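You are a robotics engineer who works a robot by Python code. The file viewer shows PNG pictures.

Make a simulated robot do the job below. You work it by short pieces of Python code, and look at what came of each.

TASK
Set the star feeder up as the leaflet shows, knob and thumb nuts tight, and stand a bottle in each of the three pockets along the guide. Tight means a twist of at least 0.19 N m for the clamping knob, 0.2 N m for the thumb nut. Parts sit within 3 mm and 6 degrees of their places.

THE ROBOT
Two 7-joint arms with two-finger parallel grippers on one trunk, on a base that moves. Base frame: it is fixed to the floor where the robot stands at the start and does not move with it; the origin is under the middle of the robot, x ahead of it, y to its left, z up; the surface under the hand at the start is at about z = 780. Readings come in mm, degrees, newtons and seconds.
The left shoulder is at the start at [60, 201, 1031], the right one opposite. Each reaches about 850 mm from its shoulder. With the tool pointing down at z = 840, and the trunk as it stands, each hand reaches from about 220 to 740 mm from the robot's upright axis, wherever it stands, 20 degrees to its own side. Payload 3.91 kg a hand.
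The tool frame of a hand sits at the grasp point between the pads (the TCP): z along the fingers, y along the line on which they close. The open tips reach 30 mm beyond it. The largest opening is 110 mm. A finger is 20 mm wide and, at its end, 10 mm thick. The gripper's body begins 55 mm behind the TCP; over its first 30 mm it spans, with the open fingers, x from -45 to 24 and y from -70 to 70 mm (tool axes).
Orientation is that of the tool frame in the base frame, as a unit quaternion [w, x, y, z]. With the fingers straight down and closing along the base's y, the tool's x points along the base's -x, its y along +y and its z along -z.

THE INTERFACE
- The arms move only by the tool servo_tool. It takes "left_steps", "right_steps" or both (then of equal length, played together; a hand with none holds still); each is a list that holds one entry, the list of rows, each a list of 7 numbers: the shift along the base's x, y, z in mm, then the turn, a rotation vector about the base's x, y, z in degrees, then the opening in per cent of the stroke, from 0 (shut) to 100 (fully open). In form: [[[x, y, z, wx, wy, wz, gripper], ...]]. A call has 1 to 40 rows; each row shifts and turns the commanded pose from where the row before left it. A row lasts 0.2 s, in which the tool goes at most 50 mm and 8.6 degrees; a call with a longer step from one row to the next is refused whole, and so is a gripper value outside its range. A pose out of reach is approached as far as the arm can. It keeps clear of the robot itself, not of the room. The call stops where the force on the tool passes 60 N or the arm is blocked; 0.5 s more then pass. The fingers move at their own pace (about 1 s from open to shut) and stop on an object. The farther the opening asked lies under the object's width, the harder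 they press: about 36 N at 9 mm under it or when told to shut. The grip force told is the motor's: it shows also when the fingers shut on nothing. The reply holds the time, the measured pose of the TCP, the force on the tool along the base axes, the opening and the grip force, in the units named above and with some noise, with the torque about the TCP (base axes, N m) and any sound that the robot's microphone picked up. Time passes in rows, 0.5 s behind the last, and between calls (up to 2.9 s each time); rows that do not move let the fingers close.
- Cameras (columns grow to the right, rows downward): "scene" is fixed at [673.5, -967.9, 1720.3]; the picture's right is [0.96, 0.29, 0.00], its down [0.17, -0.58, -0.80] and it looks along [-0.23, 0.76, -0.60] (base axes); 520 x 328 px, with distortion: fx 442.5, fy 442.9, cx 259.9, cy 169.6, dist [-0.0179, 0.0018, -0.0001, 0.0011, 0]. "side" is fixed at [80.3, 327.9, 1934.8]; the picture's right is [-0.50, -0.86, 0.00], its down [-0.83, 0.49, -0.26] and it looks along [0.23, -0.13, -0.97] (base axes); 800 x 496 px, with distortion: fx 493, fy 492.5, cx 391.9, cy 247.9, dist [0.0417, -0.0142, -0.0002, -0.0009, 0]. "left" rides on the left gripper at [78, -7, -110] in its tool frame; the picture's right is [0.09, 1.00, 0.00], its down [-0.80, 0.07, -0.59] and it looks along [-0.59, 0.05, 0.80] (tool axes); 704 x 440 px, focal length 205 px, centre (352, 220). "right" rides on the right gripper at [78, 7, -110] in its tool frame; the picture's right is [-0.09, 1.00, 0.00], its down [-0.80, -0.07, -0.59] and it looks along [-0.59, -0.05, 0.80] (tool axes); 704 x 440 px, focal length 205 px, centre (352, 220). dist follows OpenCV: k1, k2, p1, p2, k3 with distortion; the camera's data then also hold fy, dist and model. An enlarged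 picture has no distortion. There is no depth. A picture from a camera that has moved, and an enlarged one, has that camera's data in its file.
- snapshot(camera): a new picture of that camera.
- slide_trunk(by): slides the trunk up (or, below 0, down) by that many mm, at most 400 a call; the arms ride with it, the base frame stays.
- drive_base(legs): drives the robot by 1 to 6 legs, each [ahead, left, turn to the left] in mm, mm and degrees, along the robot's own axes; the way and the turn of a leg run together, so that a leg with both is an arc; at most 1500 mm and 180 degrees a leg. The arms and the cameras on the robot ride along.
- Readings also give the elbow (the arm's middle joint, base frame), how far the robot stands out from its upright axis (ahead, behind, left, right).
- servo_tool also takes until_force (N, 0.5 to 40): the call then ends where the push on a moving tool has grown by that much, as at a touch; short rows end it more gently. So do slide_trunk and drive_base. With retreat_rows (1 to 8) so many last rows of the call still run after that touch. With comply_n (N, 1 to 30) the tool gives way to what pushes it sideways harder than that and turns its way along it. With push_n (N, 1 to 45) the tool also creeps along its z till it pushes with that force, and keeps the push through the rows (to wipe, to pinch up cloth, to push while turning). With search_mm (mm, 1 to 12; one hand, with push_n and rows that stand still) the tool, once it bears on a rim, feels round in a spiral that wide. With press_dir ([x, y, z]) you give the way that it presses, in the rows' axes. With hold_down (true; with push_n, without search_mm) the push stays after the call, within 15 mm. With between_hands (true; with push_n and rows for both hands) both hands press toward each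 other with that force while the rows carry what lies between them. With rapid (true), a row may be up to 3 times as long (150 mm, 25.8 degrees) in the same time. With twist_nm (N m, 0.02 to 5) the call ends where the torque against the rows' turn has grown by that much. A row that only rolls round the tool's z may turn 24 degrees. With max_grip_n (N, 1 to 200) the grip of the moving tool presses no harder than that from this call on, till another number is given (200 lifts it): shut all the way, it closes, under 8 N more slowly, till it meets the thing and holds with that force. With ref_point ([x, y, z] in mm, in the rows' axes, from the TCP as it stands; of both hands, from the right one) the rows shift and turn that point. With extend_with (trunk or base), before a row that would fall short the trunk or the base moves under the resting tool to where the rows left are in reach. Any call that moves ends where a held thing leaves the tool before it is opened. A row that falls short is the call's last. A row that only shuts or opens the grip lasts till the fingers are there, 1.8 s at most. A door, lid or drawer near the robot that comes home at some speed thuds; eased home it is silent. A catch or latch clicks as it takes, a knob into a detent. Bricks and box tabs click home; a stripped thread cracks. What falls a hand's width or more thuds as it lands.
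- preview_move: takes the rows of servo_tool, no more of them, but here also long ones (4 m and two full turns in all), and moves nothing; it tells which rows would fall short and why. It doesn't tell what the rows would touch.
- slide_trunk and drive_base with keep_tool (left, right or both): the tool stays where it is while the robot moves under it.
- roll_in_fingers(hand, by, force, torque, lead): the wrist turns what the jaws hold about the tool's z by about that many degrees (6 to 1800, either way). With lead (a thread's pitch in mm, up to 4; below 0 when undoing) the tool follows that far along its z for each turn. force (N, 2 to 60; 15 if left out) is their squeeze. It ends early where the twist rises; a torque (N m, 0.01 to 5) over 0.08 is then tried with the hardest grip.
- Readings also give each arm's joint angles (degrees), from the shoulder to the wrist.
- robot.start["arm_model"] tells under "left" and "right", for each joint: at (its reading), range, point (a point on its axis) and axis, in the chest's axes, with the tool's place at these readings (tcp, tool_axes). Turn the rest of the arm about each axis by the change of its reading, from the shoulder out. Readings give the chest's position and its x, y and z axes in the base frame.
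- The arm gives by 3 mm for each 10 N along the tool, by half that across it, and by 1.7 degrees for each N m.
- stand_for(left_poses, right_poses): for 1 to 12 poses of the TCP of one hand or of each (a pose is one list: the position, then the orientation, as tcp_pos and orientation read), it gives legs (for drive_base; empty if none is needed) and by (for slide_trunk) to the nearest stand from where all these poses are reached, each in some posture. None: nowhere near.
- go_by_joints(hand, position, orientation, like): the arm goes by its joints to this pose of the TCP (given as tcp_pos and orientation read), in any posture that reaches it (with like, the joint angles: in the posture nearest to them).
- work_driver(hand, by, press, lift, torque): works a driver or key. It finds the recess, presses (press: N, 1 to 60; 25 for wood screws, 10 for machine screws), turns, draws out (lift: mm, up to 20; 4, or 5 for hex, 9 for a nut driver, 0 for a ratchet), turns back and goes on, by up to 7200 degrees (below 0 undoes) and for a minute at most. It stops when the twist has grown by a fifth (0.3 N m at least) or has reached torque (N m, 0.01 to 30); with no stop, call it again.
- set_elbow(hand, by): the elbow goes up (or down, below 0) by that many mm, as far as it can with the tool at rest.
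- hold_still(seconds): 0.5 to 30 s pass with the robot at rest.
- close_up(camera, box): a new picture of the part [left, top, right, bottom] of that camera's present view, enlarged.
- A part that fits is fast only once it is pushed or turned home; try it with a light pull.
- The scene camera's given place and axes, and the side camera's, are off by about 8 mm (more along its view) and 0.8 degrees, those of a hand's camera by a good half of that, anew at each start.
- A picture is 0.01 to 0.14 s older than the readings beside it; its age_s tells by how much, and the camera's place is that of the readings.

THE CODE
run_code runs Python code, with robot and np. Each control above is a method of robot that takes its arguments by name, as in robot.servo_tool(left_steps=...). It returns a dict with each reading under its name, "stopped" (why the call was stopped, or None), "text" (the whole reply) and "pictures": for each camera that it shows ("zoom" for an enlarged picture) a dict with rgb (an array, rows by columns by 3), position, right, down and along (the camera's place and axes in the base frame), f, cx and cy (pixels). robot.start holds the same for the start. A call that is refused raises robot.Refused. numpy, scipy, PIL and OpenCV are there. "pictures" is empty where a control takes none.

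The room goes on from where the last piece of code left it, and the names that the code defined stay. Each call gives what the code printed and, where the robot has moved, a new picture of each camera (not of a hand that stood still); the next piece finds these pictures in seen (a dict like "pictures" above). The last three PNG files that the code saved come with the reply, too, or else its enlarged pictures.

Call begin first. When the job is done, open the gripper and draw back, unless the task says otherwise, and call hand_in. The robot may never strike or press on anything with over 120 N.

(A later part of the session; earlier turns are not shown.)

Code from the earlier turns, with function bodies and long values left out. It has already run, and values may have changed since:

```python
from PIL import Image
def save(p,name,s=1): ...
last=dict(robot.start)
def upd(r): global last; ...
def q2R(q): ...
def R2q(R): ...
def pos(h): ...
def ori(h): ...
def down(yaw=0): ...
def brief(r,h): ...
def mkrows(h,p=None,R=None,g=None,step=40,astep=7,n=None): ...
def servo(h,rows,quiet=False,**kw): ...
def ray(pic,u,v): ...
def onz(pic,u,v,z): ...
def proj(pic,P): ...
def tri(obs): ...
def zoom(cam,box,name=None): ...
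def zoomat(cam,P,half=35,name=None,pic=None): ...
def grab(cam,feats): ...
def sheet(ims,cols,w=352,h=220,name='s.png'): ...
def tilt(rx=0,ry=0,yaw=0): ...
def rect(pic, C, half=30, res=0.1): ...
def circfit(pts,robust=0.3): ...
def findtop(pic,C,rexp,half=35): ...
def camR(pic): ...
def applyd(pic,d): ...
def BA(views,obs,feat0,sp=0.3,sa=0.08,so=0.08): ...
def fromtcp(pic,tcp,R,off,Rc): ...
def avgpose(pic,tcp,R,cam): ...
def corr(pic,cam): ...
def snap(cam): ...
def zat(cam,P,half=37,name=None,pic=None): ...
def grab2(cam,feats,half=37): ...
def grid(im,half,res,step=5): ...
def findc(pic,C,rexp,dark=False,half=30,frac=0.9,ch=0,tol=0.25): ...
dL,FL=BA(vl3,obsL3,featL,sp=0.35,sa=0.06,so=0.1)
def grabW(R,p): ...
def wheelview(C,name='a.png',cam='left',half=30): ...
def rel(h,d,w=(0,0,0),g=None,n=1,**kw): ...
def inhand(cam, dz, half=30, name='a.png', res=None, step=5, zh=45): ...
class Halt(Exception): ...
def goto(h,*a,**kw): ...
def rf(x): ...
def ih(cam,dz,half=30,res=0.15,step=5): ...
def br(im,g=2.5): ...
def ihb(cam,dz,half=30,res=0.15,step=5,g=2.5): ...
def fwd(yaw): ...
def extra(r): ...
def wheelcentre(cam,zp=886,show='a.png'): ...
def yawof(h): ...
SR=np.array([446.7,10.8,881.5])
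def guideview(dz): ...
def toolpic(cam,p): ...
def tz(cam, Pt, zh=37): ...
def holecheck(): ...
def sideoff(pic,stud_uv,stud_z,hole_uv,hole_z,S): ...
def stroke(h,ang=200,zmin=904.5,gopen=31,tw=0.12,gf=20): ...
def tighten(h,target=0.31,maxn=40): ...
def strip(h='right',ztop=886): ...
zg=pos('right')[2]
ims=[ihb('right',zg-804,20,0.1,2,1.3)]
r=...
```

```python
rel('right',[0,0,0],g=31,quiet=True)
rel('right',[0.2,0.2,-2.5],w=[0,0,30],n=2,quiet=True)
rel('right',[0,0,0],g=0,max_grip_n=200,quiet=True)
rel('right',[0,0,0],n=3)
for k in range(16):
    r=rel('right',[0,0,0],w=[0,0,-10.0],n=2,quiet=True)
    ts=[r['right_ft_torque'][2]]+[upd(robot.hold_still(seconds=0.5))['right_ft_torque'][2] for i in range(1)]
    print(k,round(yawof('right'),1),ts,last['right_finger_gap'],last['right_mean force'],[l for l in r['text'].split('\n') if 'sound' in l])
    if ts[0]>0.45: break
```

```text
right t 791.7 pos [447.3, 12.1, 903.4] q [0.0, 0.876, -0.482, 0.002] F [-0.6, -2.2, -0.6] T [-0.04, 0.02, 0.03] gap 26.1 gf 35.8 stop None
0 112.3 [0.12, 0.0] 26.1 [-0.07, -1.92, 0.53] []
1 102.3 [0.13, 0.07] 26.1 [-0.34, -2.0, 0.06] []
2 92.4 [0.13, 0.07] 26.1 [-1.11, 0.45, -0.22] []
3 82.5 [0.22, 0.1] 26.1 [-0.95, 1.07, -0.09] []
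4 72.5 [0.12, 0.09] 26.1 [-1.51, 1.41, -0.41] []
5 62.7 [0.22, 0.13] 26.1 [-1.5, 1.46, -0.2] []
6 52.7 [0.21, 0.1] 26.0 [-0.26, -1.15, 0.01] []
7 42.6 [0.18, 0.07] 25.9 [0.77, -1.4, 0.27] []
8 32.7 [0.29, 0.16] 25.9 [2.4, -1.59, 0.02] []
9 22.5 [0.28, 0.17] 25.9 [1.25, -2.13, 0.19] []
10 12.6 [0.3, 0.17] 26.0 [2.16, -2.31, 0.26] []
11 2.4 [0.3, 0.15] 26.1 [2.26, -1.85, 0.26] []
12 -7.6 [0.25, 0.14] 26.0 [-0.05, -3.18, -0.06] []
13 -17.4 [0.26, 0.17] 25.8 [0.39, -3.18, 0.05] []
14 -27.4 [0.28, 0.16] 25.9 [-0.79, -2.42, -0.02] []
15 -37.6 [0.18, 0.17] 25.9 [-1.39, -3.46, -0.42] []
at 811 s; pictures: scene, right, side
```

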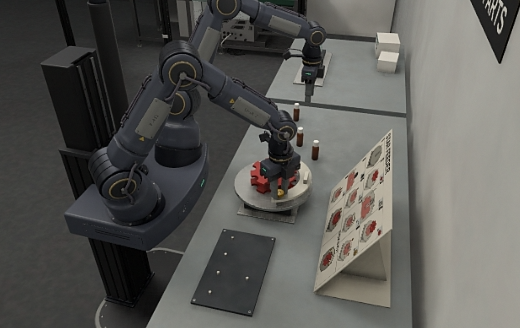

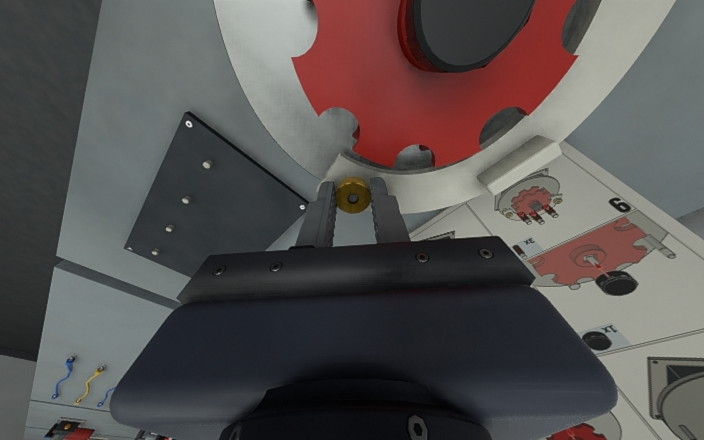

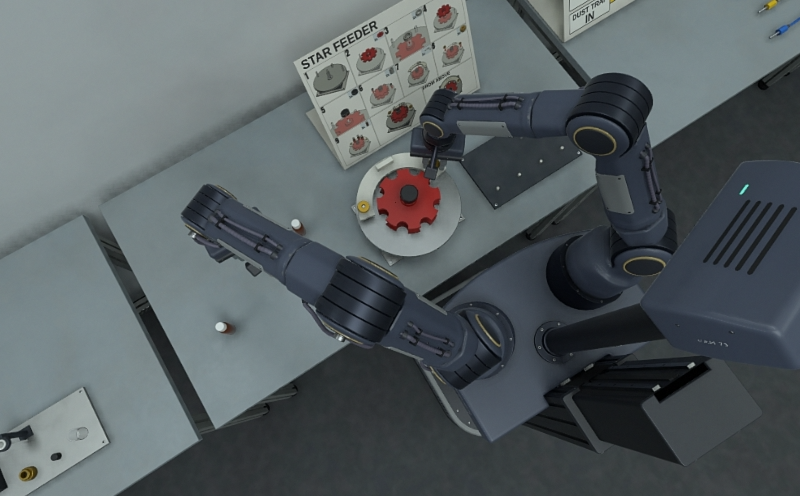

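```python
rel('right',[0,0,0],g=31)
rel('right',[0,0,75],n=5)
goto('right',[380,-260,1010],down(0),g=60)
goto('left',[470,250,1020],down(0),g=100)
goto('left',[520,106,990],down(0),g=100)
upd(robot.hold_still(seconds=0.6))
pw=zat('left',[450,106,886],85)
im,toW=rect(pw,[440,106,886],110,0.2);Image.fromarray(grid(im,110,.2,10)).save('a.png')
```

```text
right t 812.5 pos [447.7, 11.3, 903.8] q [-0.002, 0.323, 0.947, -0.001] F [0.5, 0.4, 0.4] T [0.04, 0.02, 0.0] gap 34.1 gf 0.0 stop None
right t 813.9 pos [447.6, 11.4, 978.6] q [-0.002, 0.323, 0.947, -0.001] F [-0.1, -0.1, 0.2] T [-0.01, -0.02, 0.03] gap 34.1 gf 0.0 stop None
right t 816.6 pos [378.4, -257.9, 1010.3] q [0.003, 0.001, 1.0, 0.002] F [0.0, -0.1, 0.2] T [0.02, -0.01, 0.05] gap 66.0 gf 0.1 stop None
left t 818.4 pos [470.2, 250.0, 1019.3] q [0.001, 0.0, 1.0, 0.0] F [0.7, -0.2, -1.1] T [0.01, -0.02, 0.0] gap 109.9 gf 0.1 stop None
left t 820.4 pos [520.8, 106.8, 991.4] q [0.0, 0.0, 1.0, 0.0] F [0.0, 0.4, 0.1] T [0.02, 0.0, -0.03] gap 109.9 gf 0.0 stop None
at 821 s; pictures: scene, right, left, side, a.png
```

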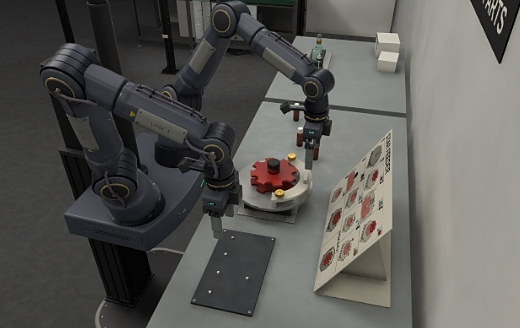

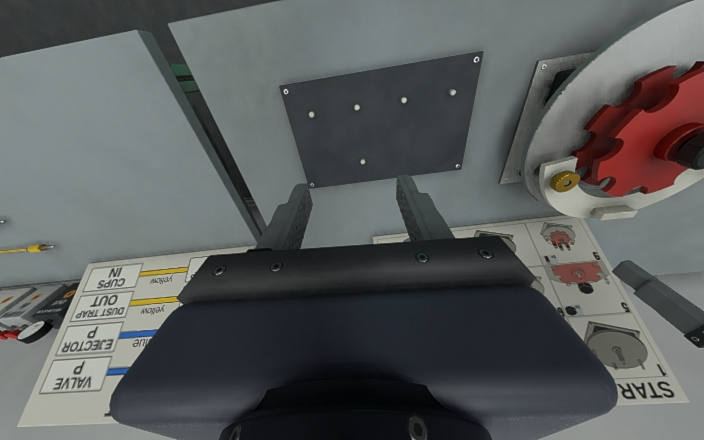

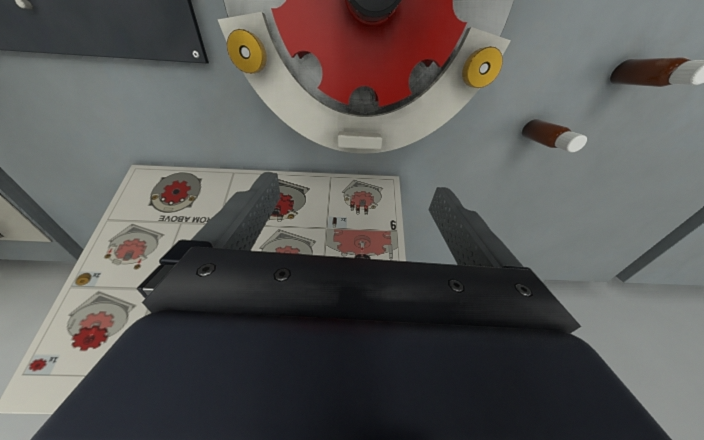

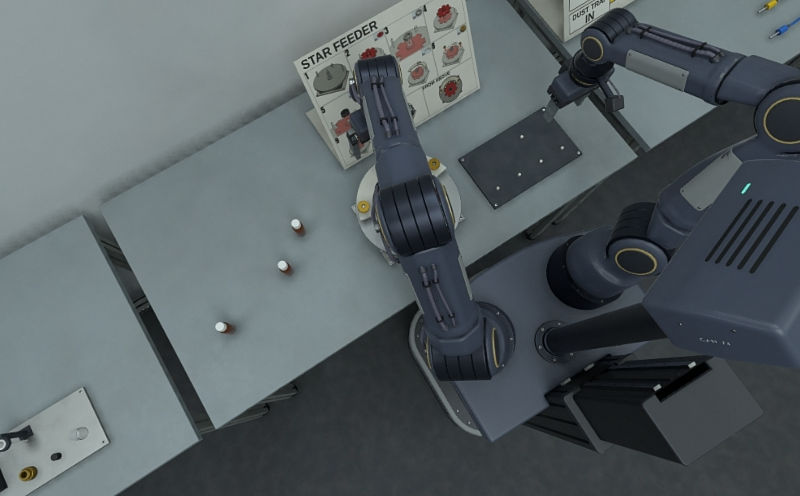

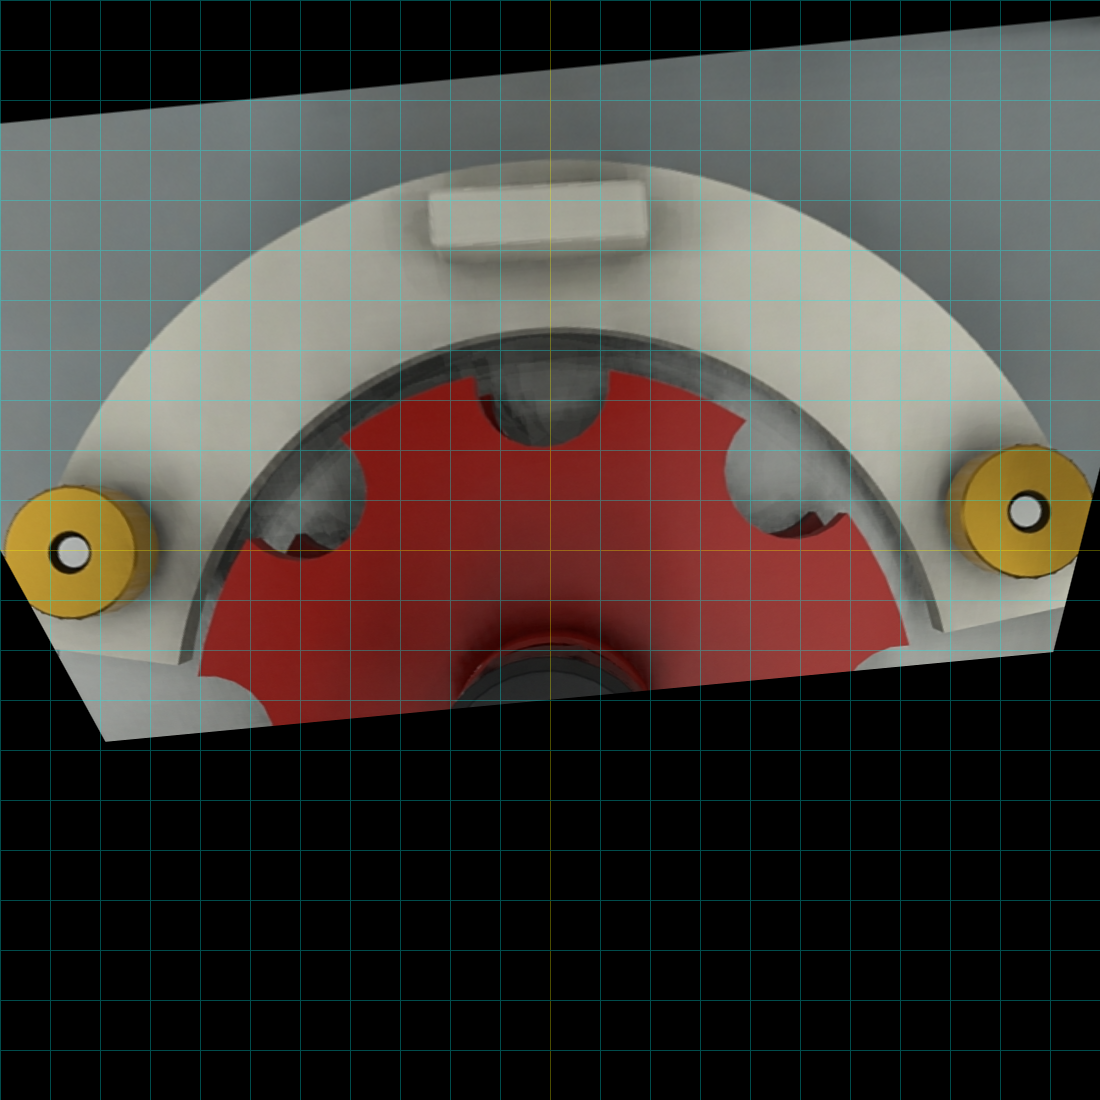

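```python
SH=np.array([403.6,105.9,912])
PK={k:(SH[:2]+70.8*fwd(2.4+a)[:2],2.4+a) for k,a in (('R',-45),('M',0),('L',45))};print(PK)
goto('left',[490,250,1000],down(0),g=36)
def overbottle(B):
    goto('left',[B[0],B[1],960],down(0),g=36)
    goto('left',[B[0],B[1],900],down(0),step=15)
    upd(robot.hold_still(seconds=0.6))
    dz=pos('left')[2]-854
    q=inhand('left',dz,name=None);res,im=findc(q,[0,0,-dz],9.1,frac=0.92,half=20);print(pos('left'),res)
    Image.fromarray(grid(im,20,0.1,2)).save('a.png')
    return res
res=overbottle(FL['b1'])
```

```text
{'R': (array([455.71567377,  57.97718135]), -42.6), 'M': (array([474.33789637, 108.86479628]), 2.4), 'L': (array([451.52281865, 158.01567377]), 47.4)}
left t 822.4 pos [488.8, 250.8, 999.5] q [-0.001, 0.0, 1.0, -0.001] F [0.3, 0.7, 0.0] T [0.03, 0.02, -0.02] gap 39.4 gf 0.1 stop None
left t 823.6 pos [493.5, 354.8, 960.2] q [-0.001, 0.001, 1.0, -0.001] F [0.0, -0.3, -0.6] T [-0.02, 0.0, 0.01] gap 39.4 gf 0.1 stop None
left t 825.1 pos [497.2, 354.7, 898.2] q [-0.001, 0.001, 1.0, 0.0] F [0.2, -0.8, 0.6] T [-0.01, -0.03, -0.03] gap 39.4 gf 0.1 stop None
[497.3 355.  898. ] (array([ -9.12338192,  -1.11882442, -44.        ]), np.float64(8.357249821036719), np.float64(1.2941093087107265))
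at 826 s; pictures: scene, left, side, a.png
```

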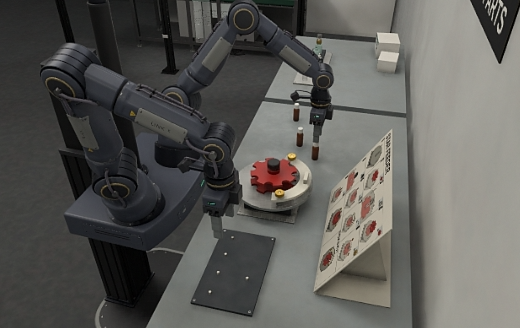

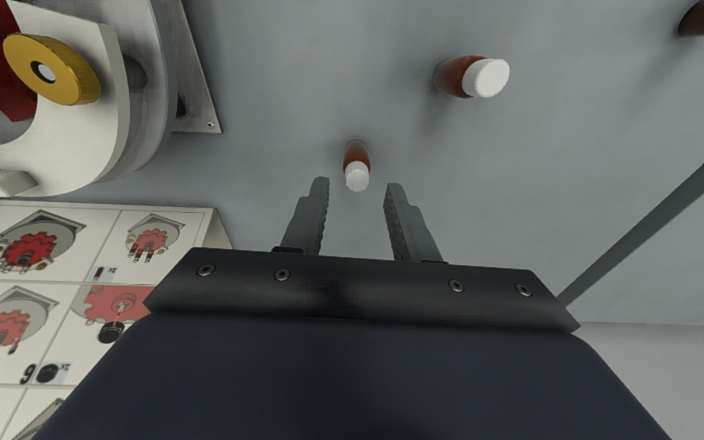

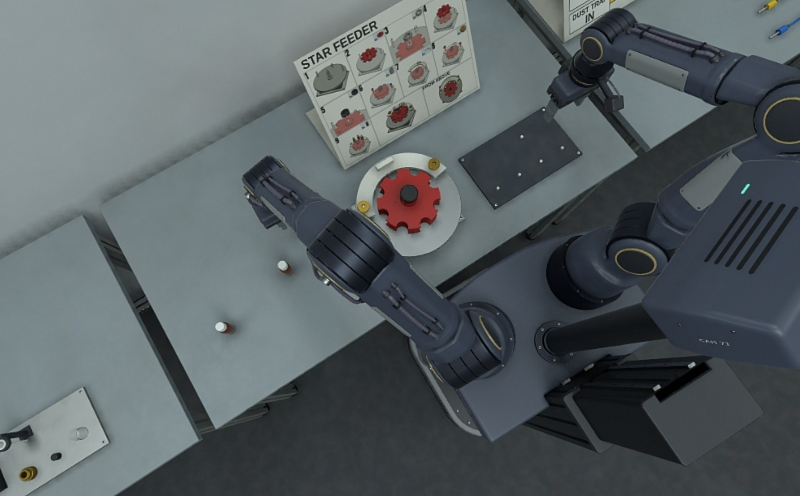

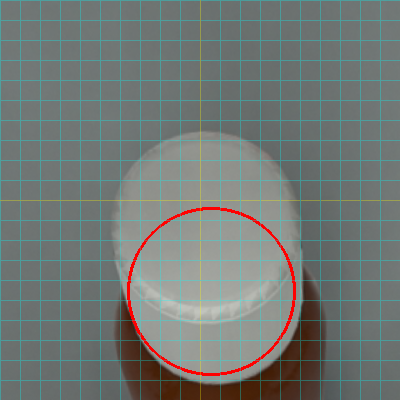

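```python
def pickbottle(d):
    rel('left',[d[0],d[1],-3],n=1)
    r=rel('left',[0,0,868-pos('left')[2]],n=8,until_force=3)
    assert not r['stopped']
    rel('left',[0,0,0],g=24,max_grip_n=18)
    rel('left',[0,0,0],g=0,max_grip_n=18)
    rel('left',[0,0,0],n=3)
    zg=pos('left')[2]
    ims=[ihb('left',zg-854,20,0.1,2,1.2),ihb('left',zg-780,20,0.1,2,1.5)]
    rel('left',[0,0,15],n=5)
    upd(robot.hold_still(seconds=2));print(last['left_mean force'],last['left_finger_gap'])
    ims+=[ihb('left',zg-854,20,0.1,2,1.2),ihb('left',zg-780,20,0.1,2,1.5)]
    sheet(ims,2,400,400,'a.png')
    return zg
zg=pickbottle([-2.3,-0.3])
zoom('scene',[290,125,340,165],'b.png');
```

```text
left t 826.1 pos [493.2, 355.3, 896.4] q [0.0, 0.001, 1.0, 0.0] F [-0.4, -0.1, 0.0] T [0.01, -0.01, -0.02] gap 39.4 gf 0.0 stop None
left t 828.0 pos [494.7, 353.7, 868.8] q [0.0, 0.001, 1.0, 0.0] F [0.2, -0.3, 1.1] T [-0.05, 0.01, 0.02] gap 39.4 gf 0.0 stop None
left t 829.0 pos [493.7, 353.3, 867.3] q [0.003, 0.0, 1.0, 0.001] F [0.0, -0.4, 0.0] T [0.02, 0.02, 0.02] gap 26.5 gf 0.0 stop None
left t 829.8 pos [493.8, 353.0, 869.4] q [0.002, 0.0, 1.0, 0.001] F [0.7, 0.5, 1.3] T [0.04, -0.03, -0.01] gap 17.8 gf 16.1 stop None
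left t 830.5 pos [493.8, 352.9, 869.4] q [0.003, 0.0, 1.0, 0.001] F [0.6, -0.2, 1.7] T [0.0, -0.05, 0.01] gap 17.8 gf 15.9 stop None
left t 831.8 pos [494.7, 353.1, 883.5] q [0.002, 0.0, 1.0, 0.001] F [-0.8, -0.3, -0.6] T [0.03, 0.01, -0.02] gap 17.8 gf 15.9 stop None
[-0.05, 0.11, -0.4] 17.8
at 834 s; pictures: scene, left, side, a.png, b.png
```

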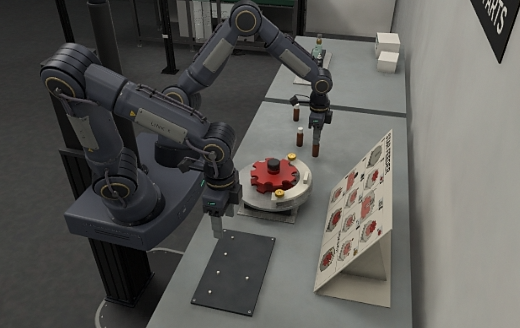

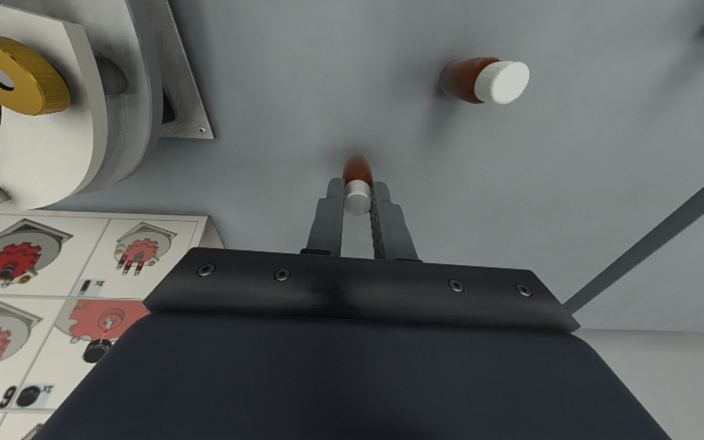

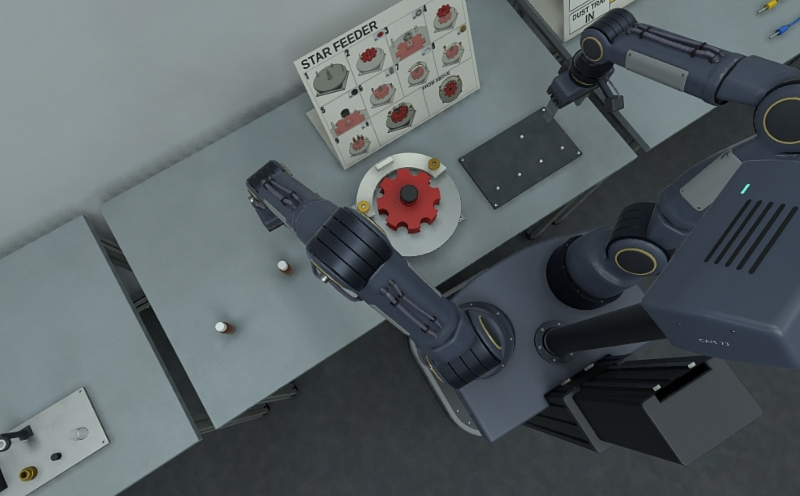

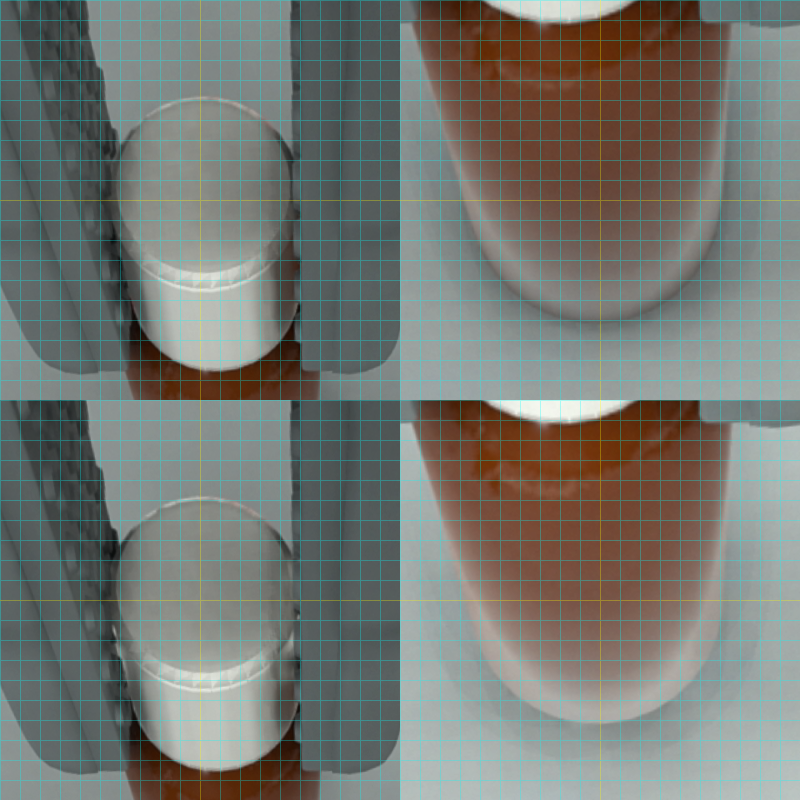

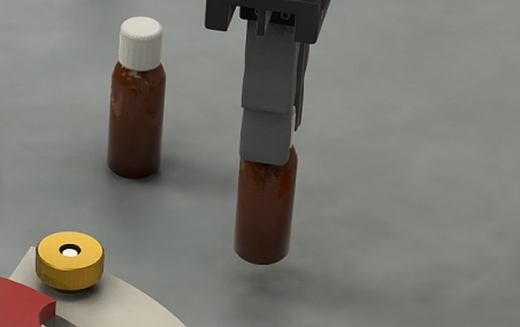

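```python
def carry(k):
    P,yw=PK[k]
    p0=pos('left')
    goto('left',[p0[0],p0[1],1022],step=15)
    goto('left',[P[0],P[1],1022],down(yw),step=15,astep=4)
    goto('left',[P[0],P[1],988],down(yw),step=8,until_force=3)
    return sight()
def sight():
    upd(robot.hold_still(seconds=0.6));print(pos('left'),ori('left').apply([0,0,1]))
    ims=[ihb('left',zg-854,20,0.1,2,1.2),ihb('left',zg-780,20,0.1,2,1.5),ihb('left',pos('left')[2]-886,20,0.1,2,1.5)]
    sheet(ims,3,400,400,'a.png')
    zoom('scene',[255,140,325,205],'b.png')
carry('R')
```

```text
left t 836.4 pos [495.0, 353.6, 1021.6] q [0.002, 0.0, 1.0, 0.001] F [-0.2, 0.2, 0.0] T [0.01, 0.04, 0.01] gap 17.8 gf 16.5 stop None
left t 840.7 pos [455.8, 56.0, 1022.6] q [-0.001, 0.364, 0.931, -0.001] F [-0.4, 0.0, -1.3] T [0.02, -0.01, -0.02] gap 17.8 gf 15.9 stop None
left t 842.5 pos [453.6, 58.4, 987.9] q [0.002, 0.364, 0.931, 0.001] F [0.1, 0.1, -0.4] T [-0.01, -0.03, 0.01] gap 17.8 gf 16.4 stop None
[453.7  58.3 988.3] [ 4.45528800e-03  4.06299849e-04 -9.99989993e-01]
at 843 s; pictures: scene, left, side, a.png, b.png
```

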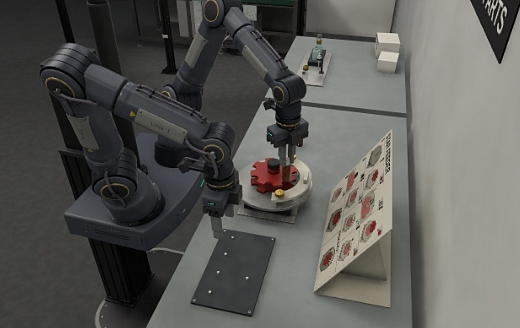

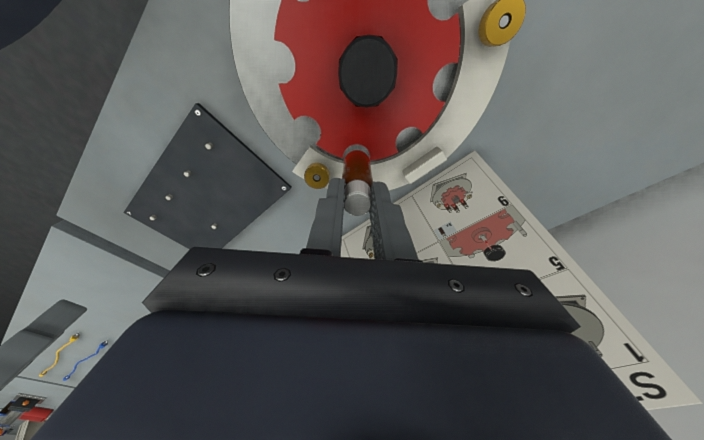

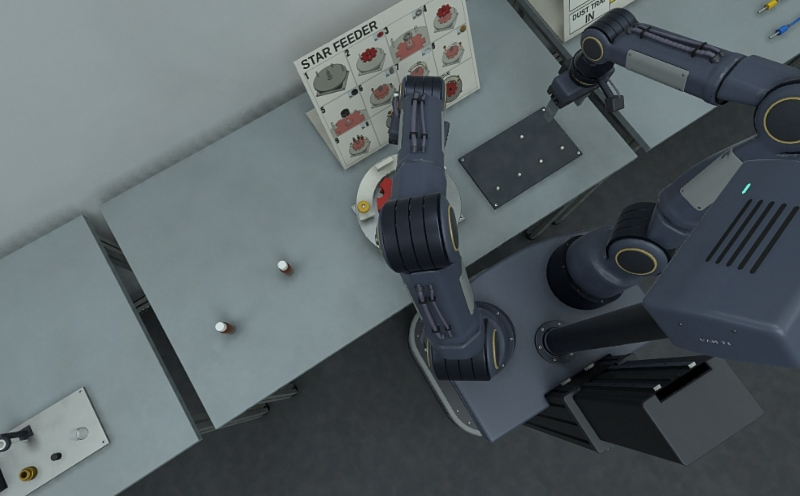

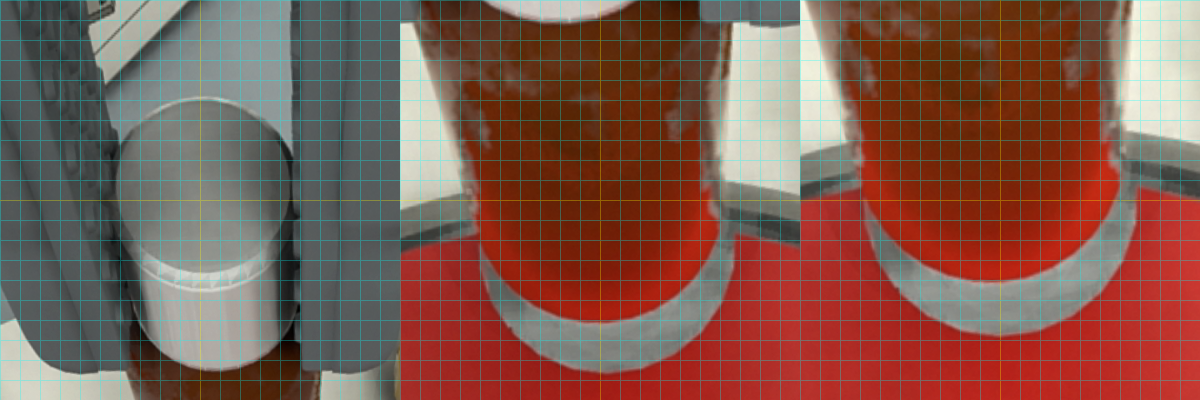

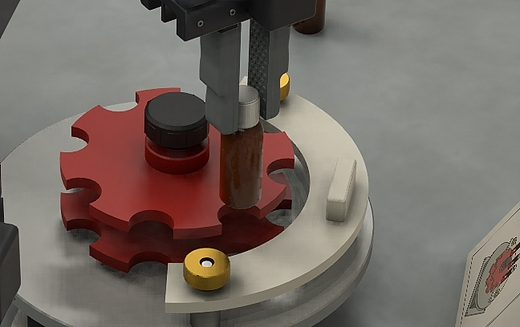

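```python
def fr(f,rt,yw): return np.array([f*np.cos(np.radians(yw))+rt*np.sin(np.radians(yw)),f*np.sin(np.radians(yw))-rt*np.cos(np.radians(yw)),0])
def lower(k,f,rt):
    rel('left',fr(f,rt,PK[k][1])+[0,0,-5],n=2)
    d=924-pos('left')[2]
    r=rel('left',[0,0,d],n=36,until_force=3)
    upd(robot.hold_still(seconds=0.6));print(last['left_mean force'],pos('left'),'expected z',zg+60)
    ims=[ihb('left',zg-854,20,0.1,2,1.2)];sheet(ims,1,400,400,'a.png')
    zoom('scene',[255,140,325,205],'b.png')
lower('R',0.2,0.4)
```

```text
left t 843.8 pos [453.1, 59.4, 984.2] q [0.002, 0.364, 0.931, 0.0] F [0.9, -0.4, -1.0] T [-0.01, -0.02, 0.03] gap 17.8 gf 15.8 stop None
left t 851.2 pos [454.2, 58.2, 928.0] q [0.002, 0.364, 0.931, 0.001] F [0.3, 0.9, -0.4] T [-0.01, 0.03, 0.02] gap 17.8 gf 16.1 stop stopped in row 34 (left hand): the force on the tool changed by as much as was asked; the commanded pose now lies on the row's line, as far along as the tool got
[0.17, -0.06, -0.36] [454.2  58.1 928.1] expected z 929.4
at 852 s; pictures: scene, left, side, a.png, b.png
```

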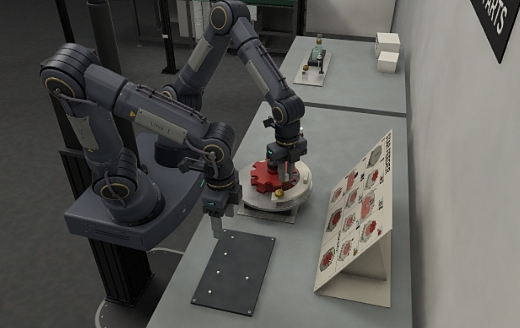

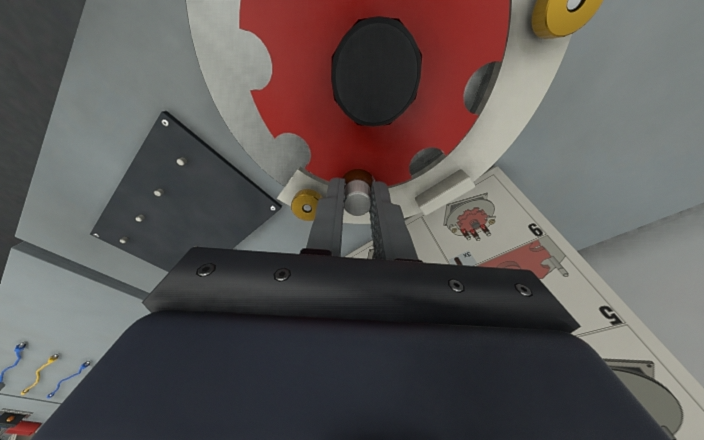

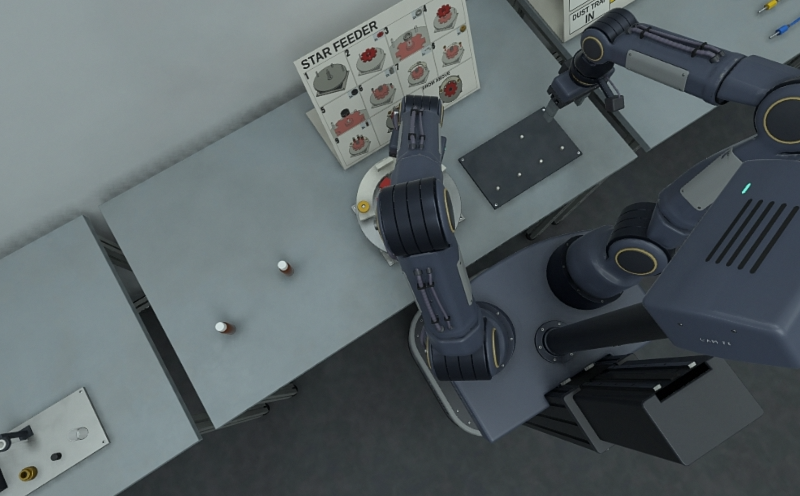

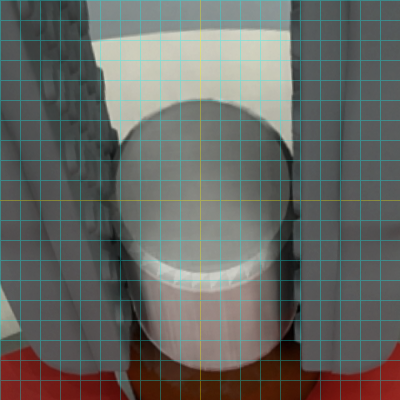

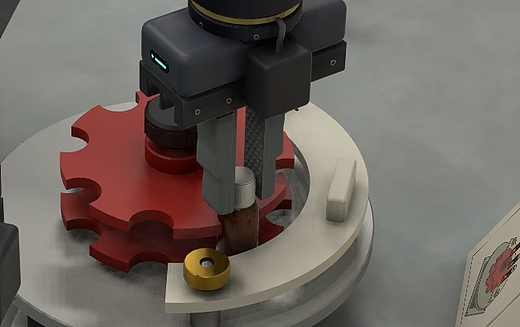

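```python
def leave():
    rel('left',[0,0,0],g=27)
    rel('left',[0,0,70],n=7)
leave()
zoom('scene',[255,140,325,205],'b.png')
goto('left',[440,380,1000],down(0),g=36)
res=overbottle(FL['b2'])
```

```text
left t 852.4 pos [454.6, 57.9, 928.1] q [0.002, 0.364, 0.931, 0.001] F [-0.5, -0.2, 0.2] T [0.01, 0.0, -0.01] gap 29.9 gf 0.1 stop None
left t 854.4 pos [453.8, 58.8, 998.5] q [0.002, 0.364, 0.931, 0.001] F [0.2, -0.5, -0.7] T [-0.01, 0.01, 0.01] gap 29.9 gf 0.1 stop None
left t 856.8 pos [440.0, 380.4, 999.7] q [-0.001, -0.003, 1.0, -0.001] F [-0.1, -0.5, 0.4] T [-0.01, -0.03, -0.03] gap 39.7 gf 0.2 stop None
left t 857.7 pos [421.0, 425.7, 959.6] q [-0.002, 0.001, 1.0, 0.002] F [0.2, -0.3, 0.4] T [0.0, 0.03, -0.02] gap 39.7 gf 0.0 stop None
left t 859.0 pos [423.2, 426.1, 900.4] q [0.002, 0.0, 1.0, 0.0] F [-0.1, 0.4, -0.4] T [0.02, -0.01, 0.0] gap 39.7 gf 0.1 stop None
[423.2 426.4 900.8] (array([ -7.31198757,  -1.95868261, -46.8       ]), np.float64(9.928772894876655), np.float64(2.1259413730559578))
at 860 s; pictures: scene, left, side, b.png, a.png
```

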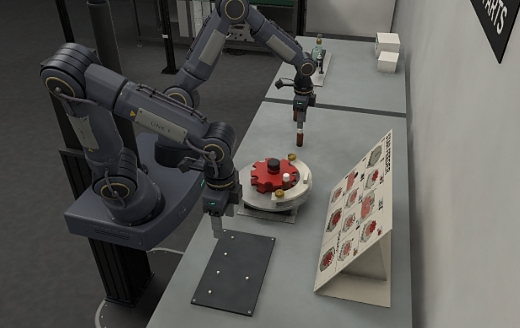

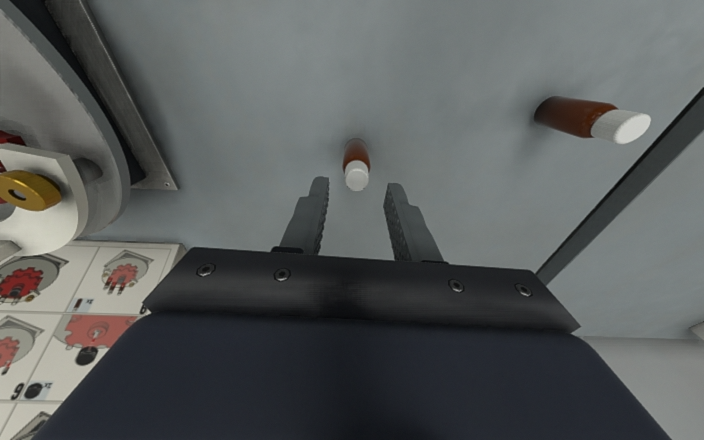

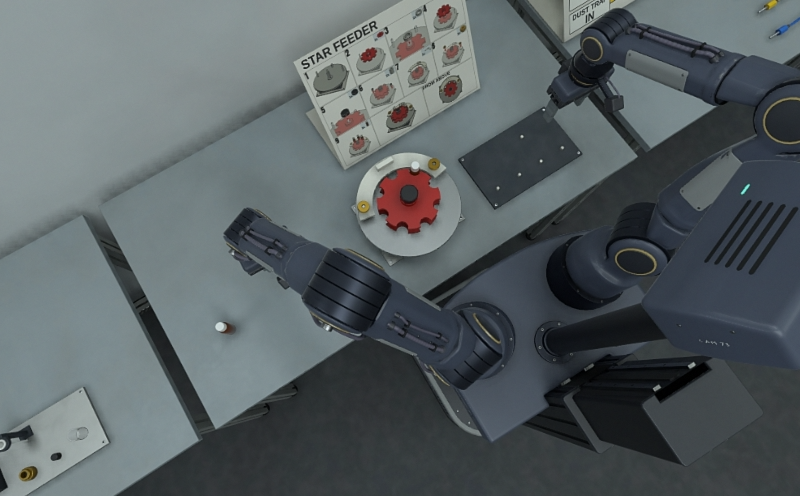

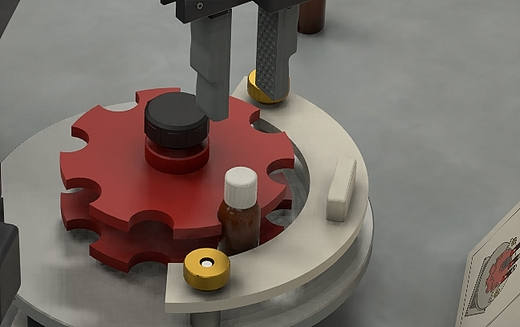

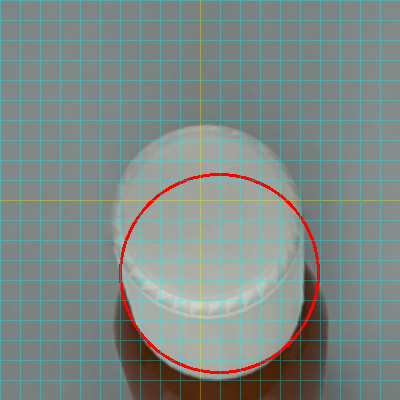

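```python
zg=pickbottle([-1.5,-0.4])
assert last['left_finger_gap']>15
carry('M')
```

```text
left t 860.1 pos [422.1, 425.1, 898.2] q [0.002, 0.0, 1.0, 0.001] F [0.6, -0.7, 0.5] T [0.0, 0.01, 0.0] gap 39.7 gf 0.1 stop None
left t 862.1 pos [422.0, 426.3, 866.6] q [0.002, 0.0, 1.0, 0.0] F [-0.3, -0.1, 0.3] T [0.0, -0.03, -0.01] gap 39.7 gf 0.1 stop None
left t 863.1 pos [421.8, 426.3, 867.0] q [0.001, 0.0, 1.0, 0.0] F [0.1, 0.4, -0.1] T [0.01, 0.0, 0.0] gap 26.8 gf 0.0 stop None
left t 863.9 pos [422.0, 426.3, 868.4] q [-0.001, 0.001, 1.0, -0.001] F [0.5, 0.5, 0.8] T [0.06, -0.02, -0.02] gap 17.8 gf 16.7 stop None
left t 864.6 pos [421.9, 426.2, 868.4] q [-0.001, 0.001, 1.0, 0.0] F [-0.2, -0.7, 1.9] T [0.05, -0.06, 0.03] gap 17.8 gf 16.7 stop None
left t 866.0 pos [422.3, 425.9, 882.9] q [-0.001, 0.001, 1.0, -0.001] F [0.0, 0.7, -0.9] T [0.03, -0.01, -0.02] gap 17.8 gf 16.5 stop None
[-0.06, 0.02, -0.43] 17.8
left t 870.6 pos [422.6, 427.1, 1021.6] q [-0.001, 0.001, 1.0, -0.002] F [-0.2, 1.0, -0.4] T [-0.02, 0.03, 0.02] gap 17.8 gf 16.3 stop None
left t 875.5 pos [474.4, 105.4, 1020.9] q [0.002, -0.021, 1.0, 0.0] F [-0.1, 0.5, -0.6] T [0.0, 0.0, -0.02] gap 17.8 gf 16.1 stop None
left t 877.2 pos [473.4, 109.3, 988.5] q [0.0, -0.023, 1.0, 0.002] F [-0.2, -0.1, -0.5] T [0.01, -0.02, -0.01] gap 17.8 gf 16.7 stop None
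[473.7 109.4 988.4] [-9.19509901e-05  3.99786914e-03 -9.99992004e-01]
at 878 s; pictures: scene, left, side, a.png, b.png
```

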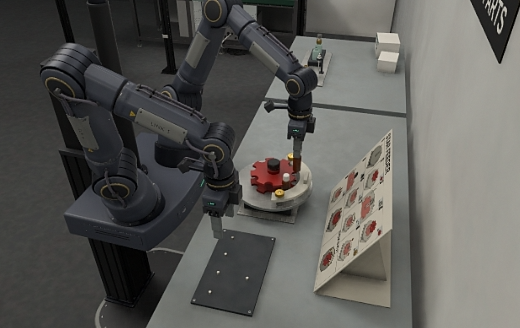

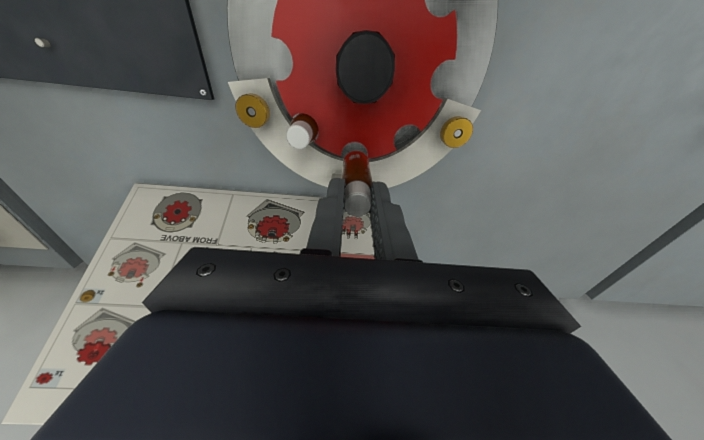

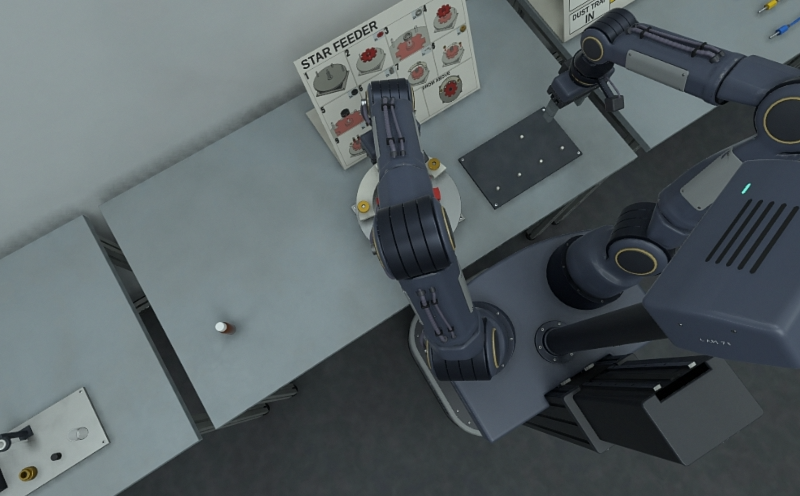

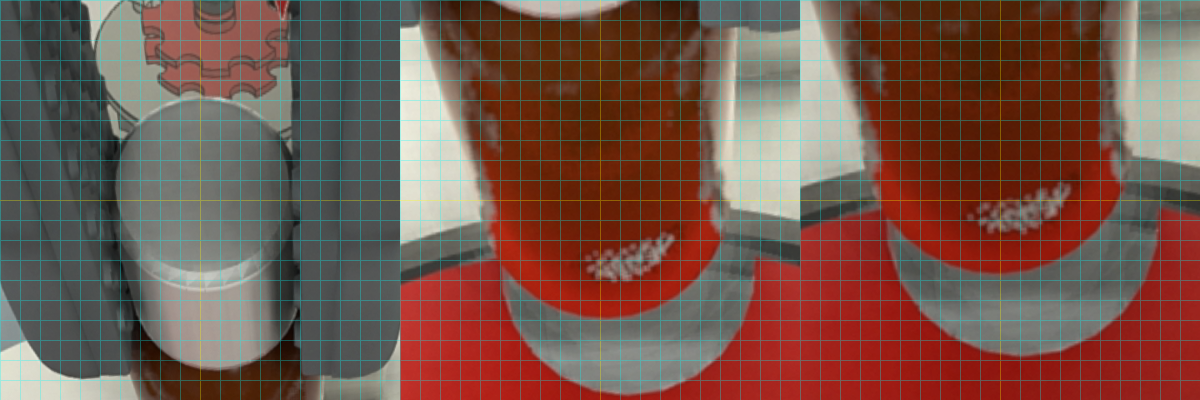

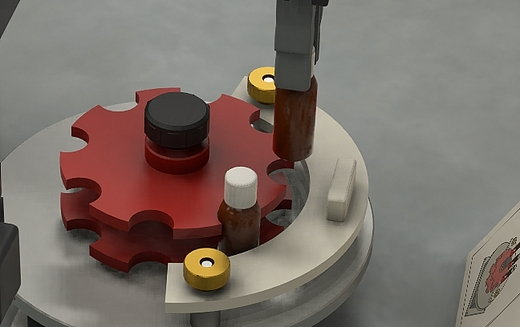

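```python
rel('left',fr(-2.2,1.8,PK['M'][1]),n=2)
sight()
```

```text
left t 878.7 pos [471.3, 108.4, 989.1] q [0.0, -0.023, 1.0, 0.002] F [0.0, -0.1, -0.6] T [0.03, -0.02, -0.05] gap 17.8 gf 16.4 stop None
[471.2 108.5 989.2] [-9.19509901e-05  3.99786914e-03 -9.99992004e-01]
at 879 s; pictures: scene, side, a.png, b.png
```

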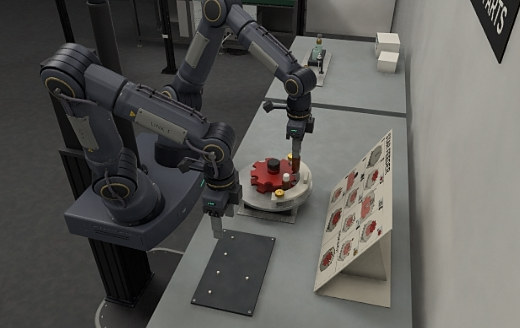

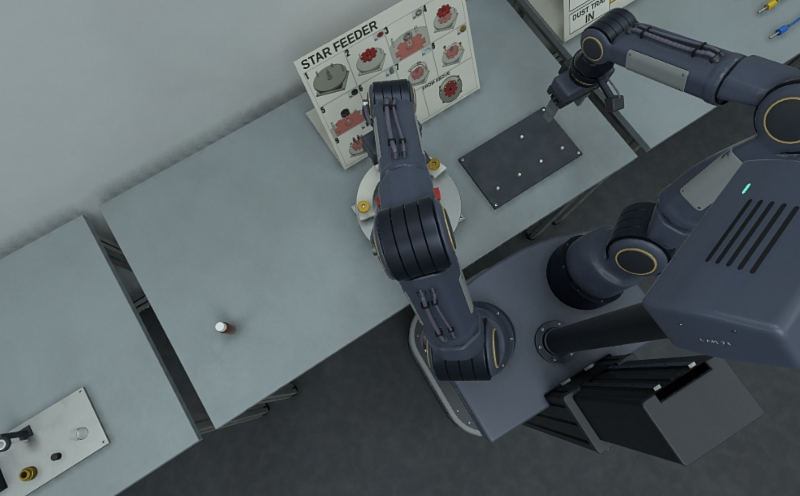

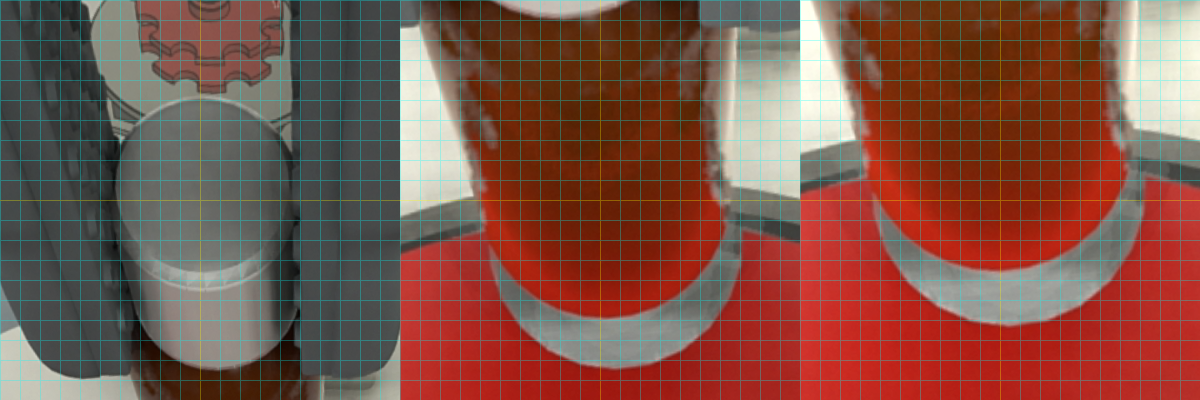

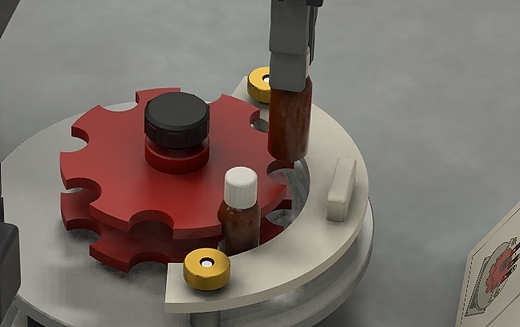

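```python
lower('M',0.6,0.4)
```

```text
left t 879.9 pos [472.2, 108.0, 983.6] q [0.0, -0.023, 1.0, 0.002] F [0.5, 0.6, -0.3] T [-0.03, 0.01, 0.02] gap 17.8 gf 17.0 stop None
left t 887.5 pos [472.3, 107.5, 927.6] q [0.0, -0.023, 1.0, 0.002] F [-0.3, -0.5, -0.6] T [0.0, 0.02, -0.02] gap 17.8 gf 16.2 stop stopped in row 35 (left hand): the force on the tool changed by as much as was asked; the commanded pose now lies on the row's line, as far along as the tool got
[0.55, -0.33, -0.77] [472.3 107.5 927.7] expected z 928.4
at 888 s; pictures: scene, left, side, a.png, b.png
```

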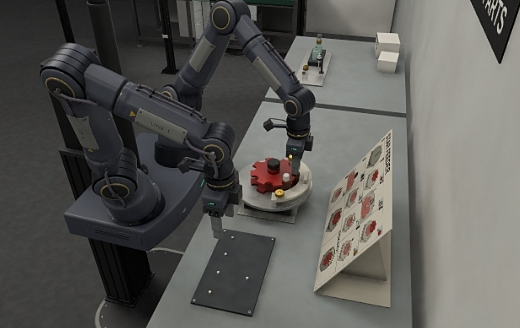

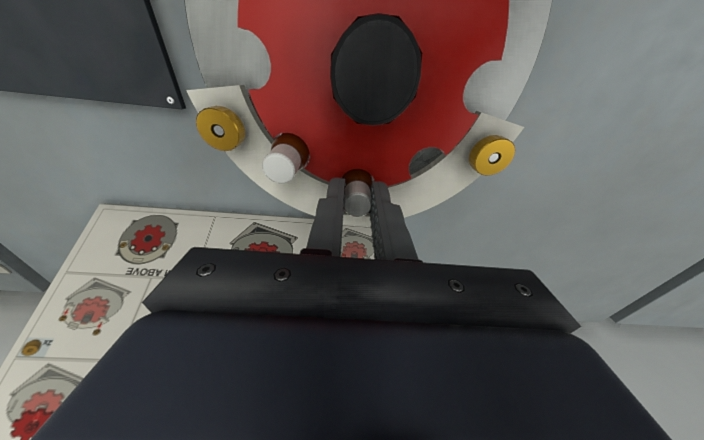

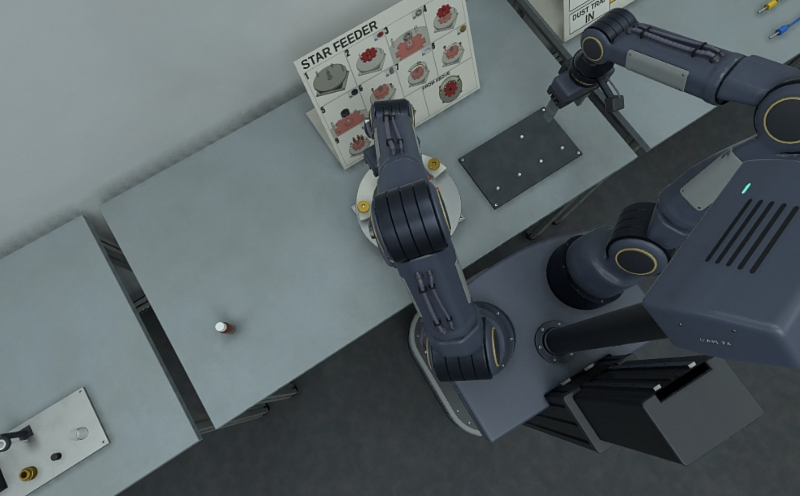

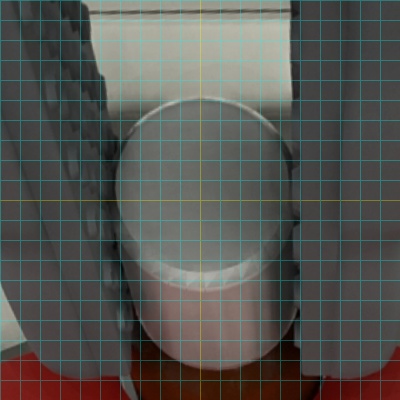

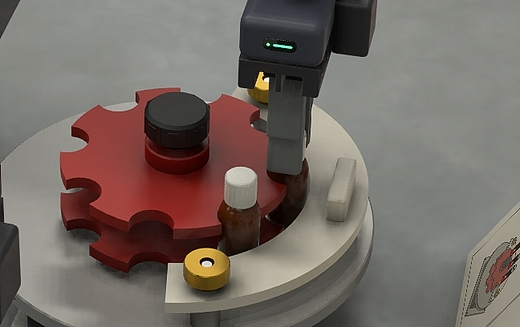

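```python
leave()
zoom('scene',[255,140,325,205],'b.png')
goto('left',[400,520,1000],down(0),g=36)
res=overbottle(FL['b3'])
```

```text
left t 888.9 pos [472.1, 107.0, 927.4] q [0.0, -0.023, 1.0, 0.002] F [-0.8, -0.2, 0.5] T [0.0, -0.03, 0.0] gap 29.8 gf 0.1 stop None
left t 890.6 pos [473.2, 107.3, 998.6] q [0.0, -0.023, 1.0, 0.002] F [0.2, 0.6, 0.1] T [-0.01, -0.02, 0.0] gap 29.8 gf 0.0 stop None
left t 893.9 pos [399.5, 521.0, 997.3] q [0.0, 0.002, 1.0, -0.002] F [0.2, -0.5, 0.5] T [0.03, -0.02, -0.01] gap 39.6 gf 0.0 stop None
left t 895.0 pos [366.0, 607.2, 962.1] q [-0.002, -0.002, 1.0, 0.001] F [0.2, -0.9, -0.1] T [0.02, -0.02, 0.02] gap 39.6 gf 0.0 stop None
left t 896.5 pos [368.1, 604.1, 899.4] q [0.001, 0.003, 1.0, 0.003] F [-0.1, 0.3, 0.1] T [0.03, 0.0, 0.02] gap 39.6 gf 0.0 stop None
[368.1 604.2 899.6] (array([ -0.08683597,  -1.18613801, -45.6       ]), np.float64(8.997942519674426), np.float64(3.2253087351255467))
at 897 s; pictures: scene, left, side, b.png, a.png
```

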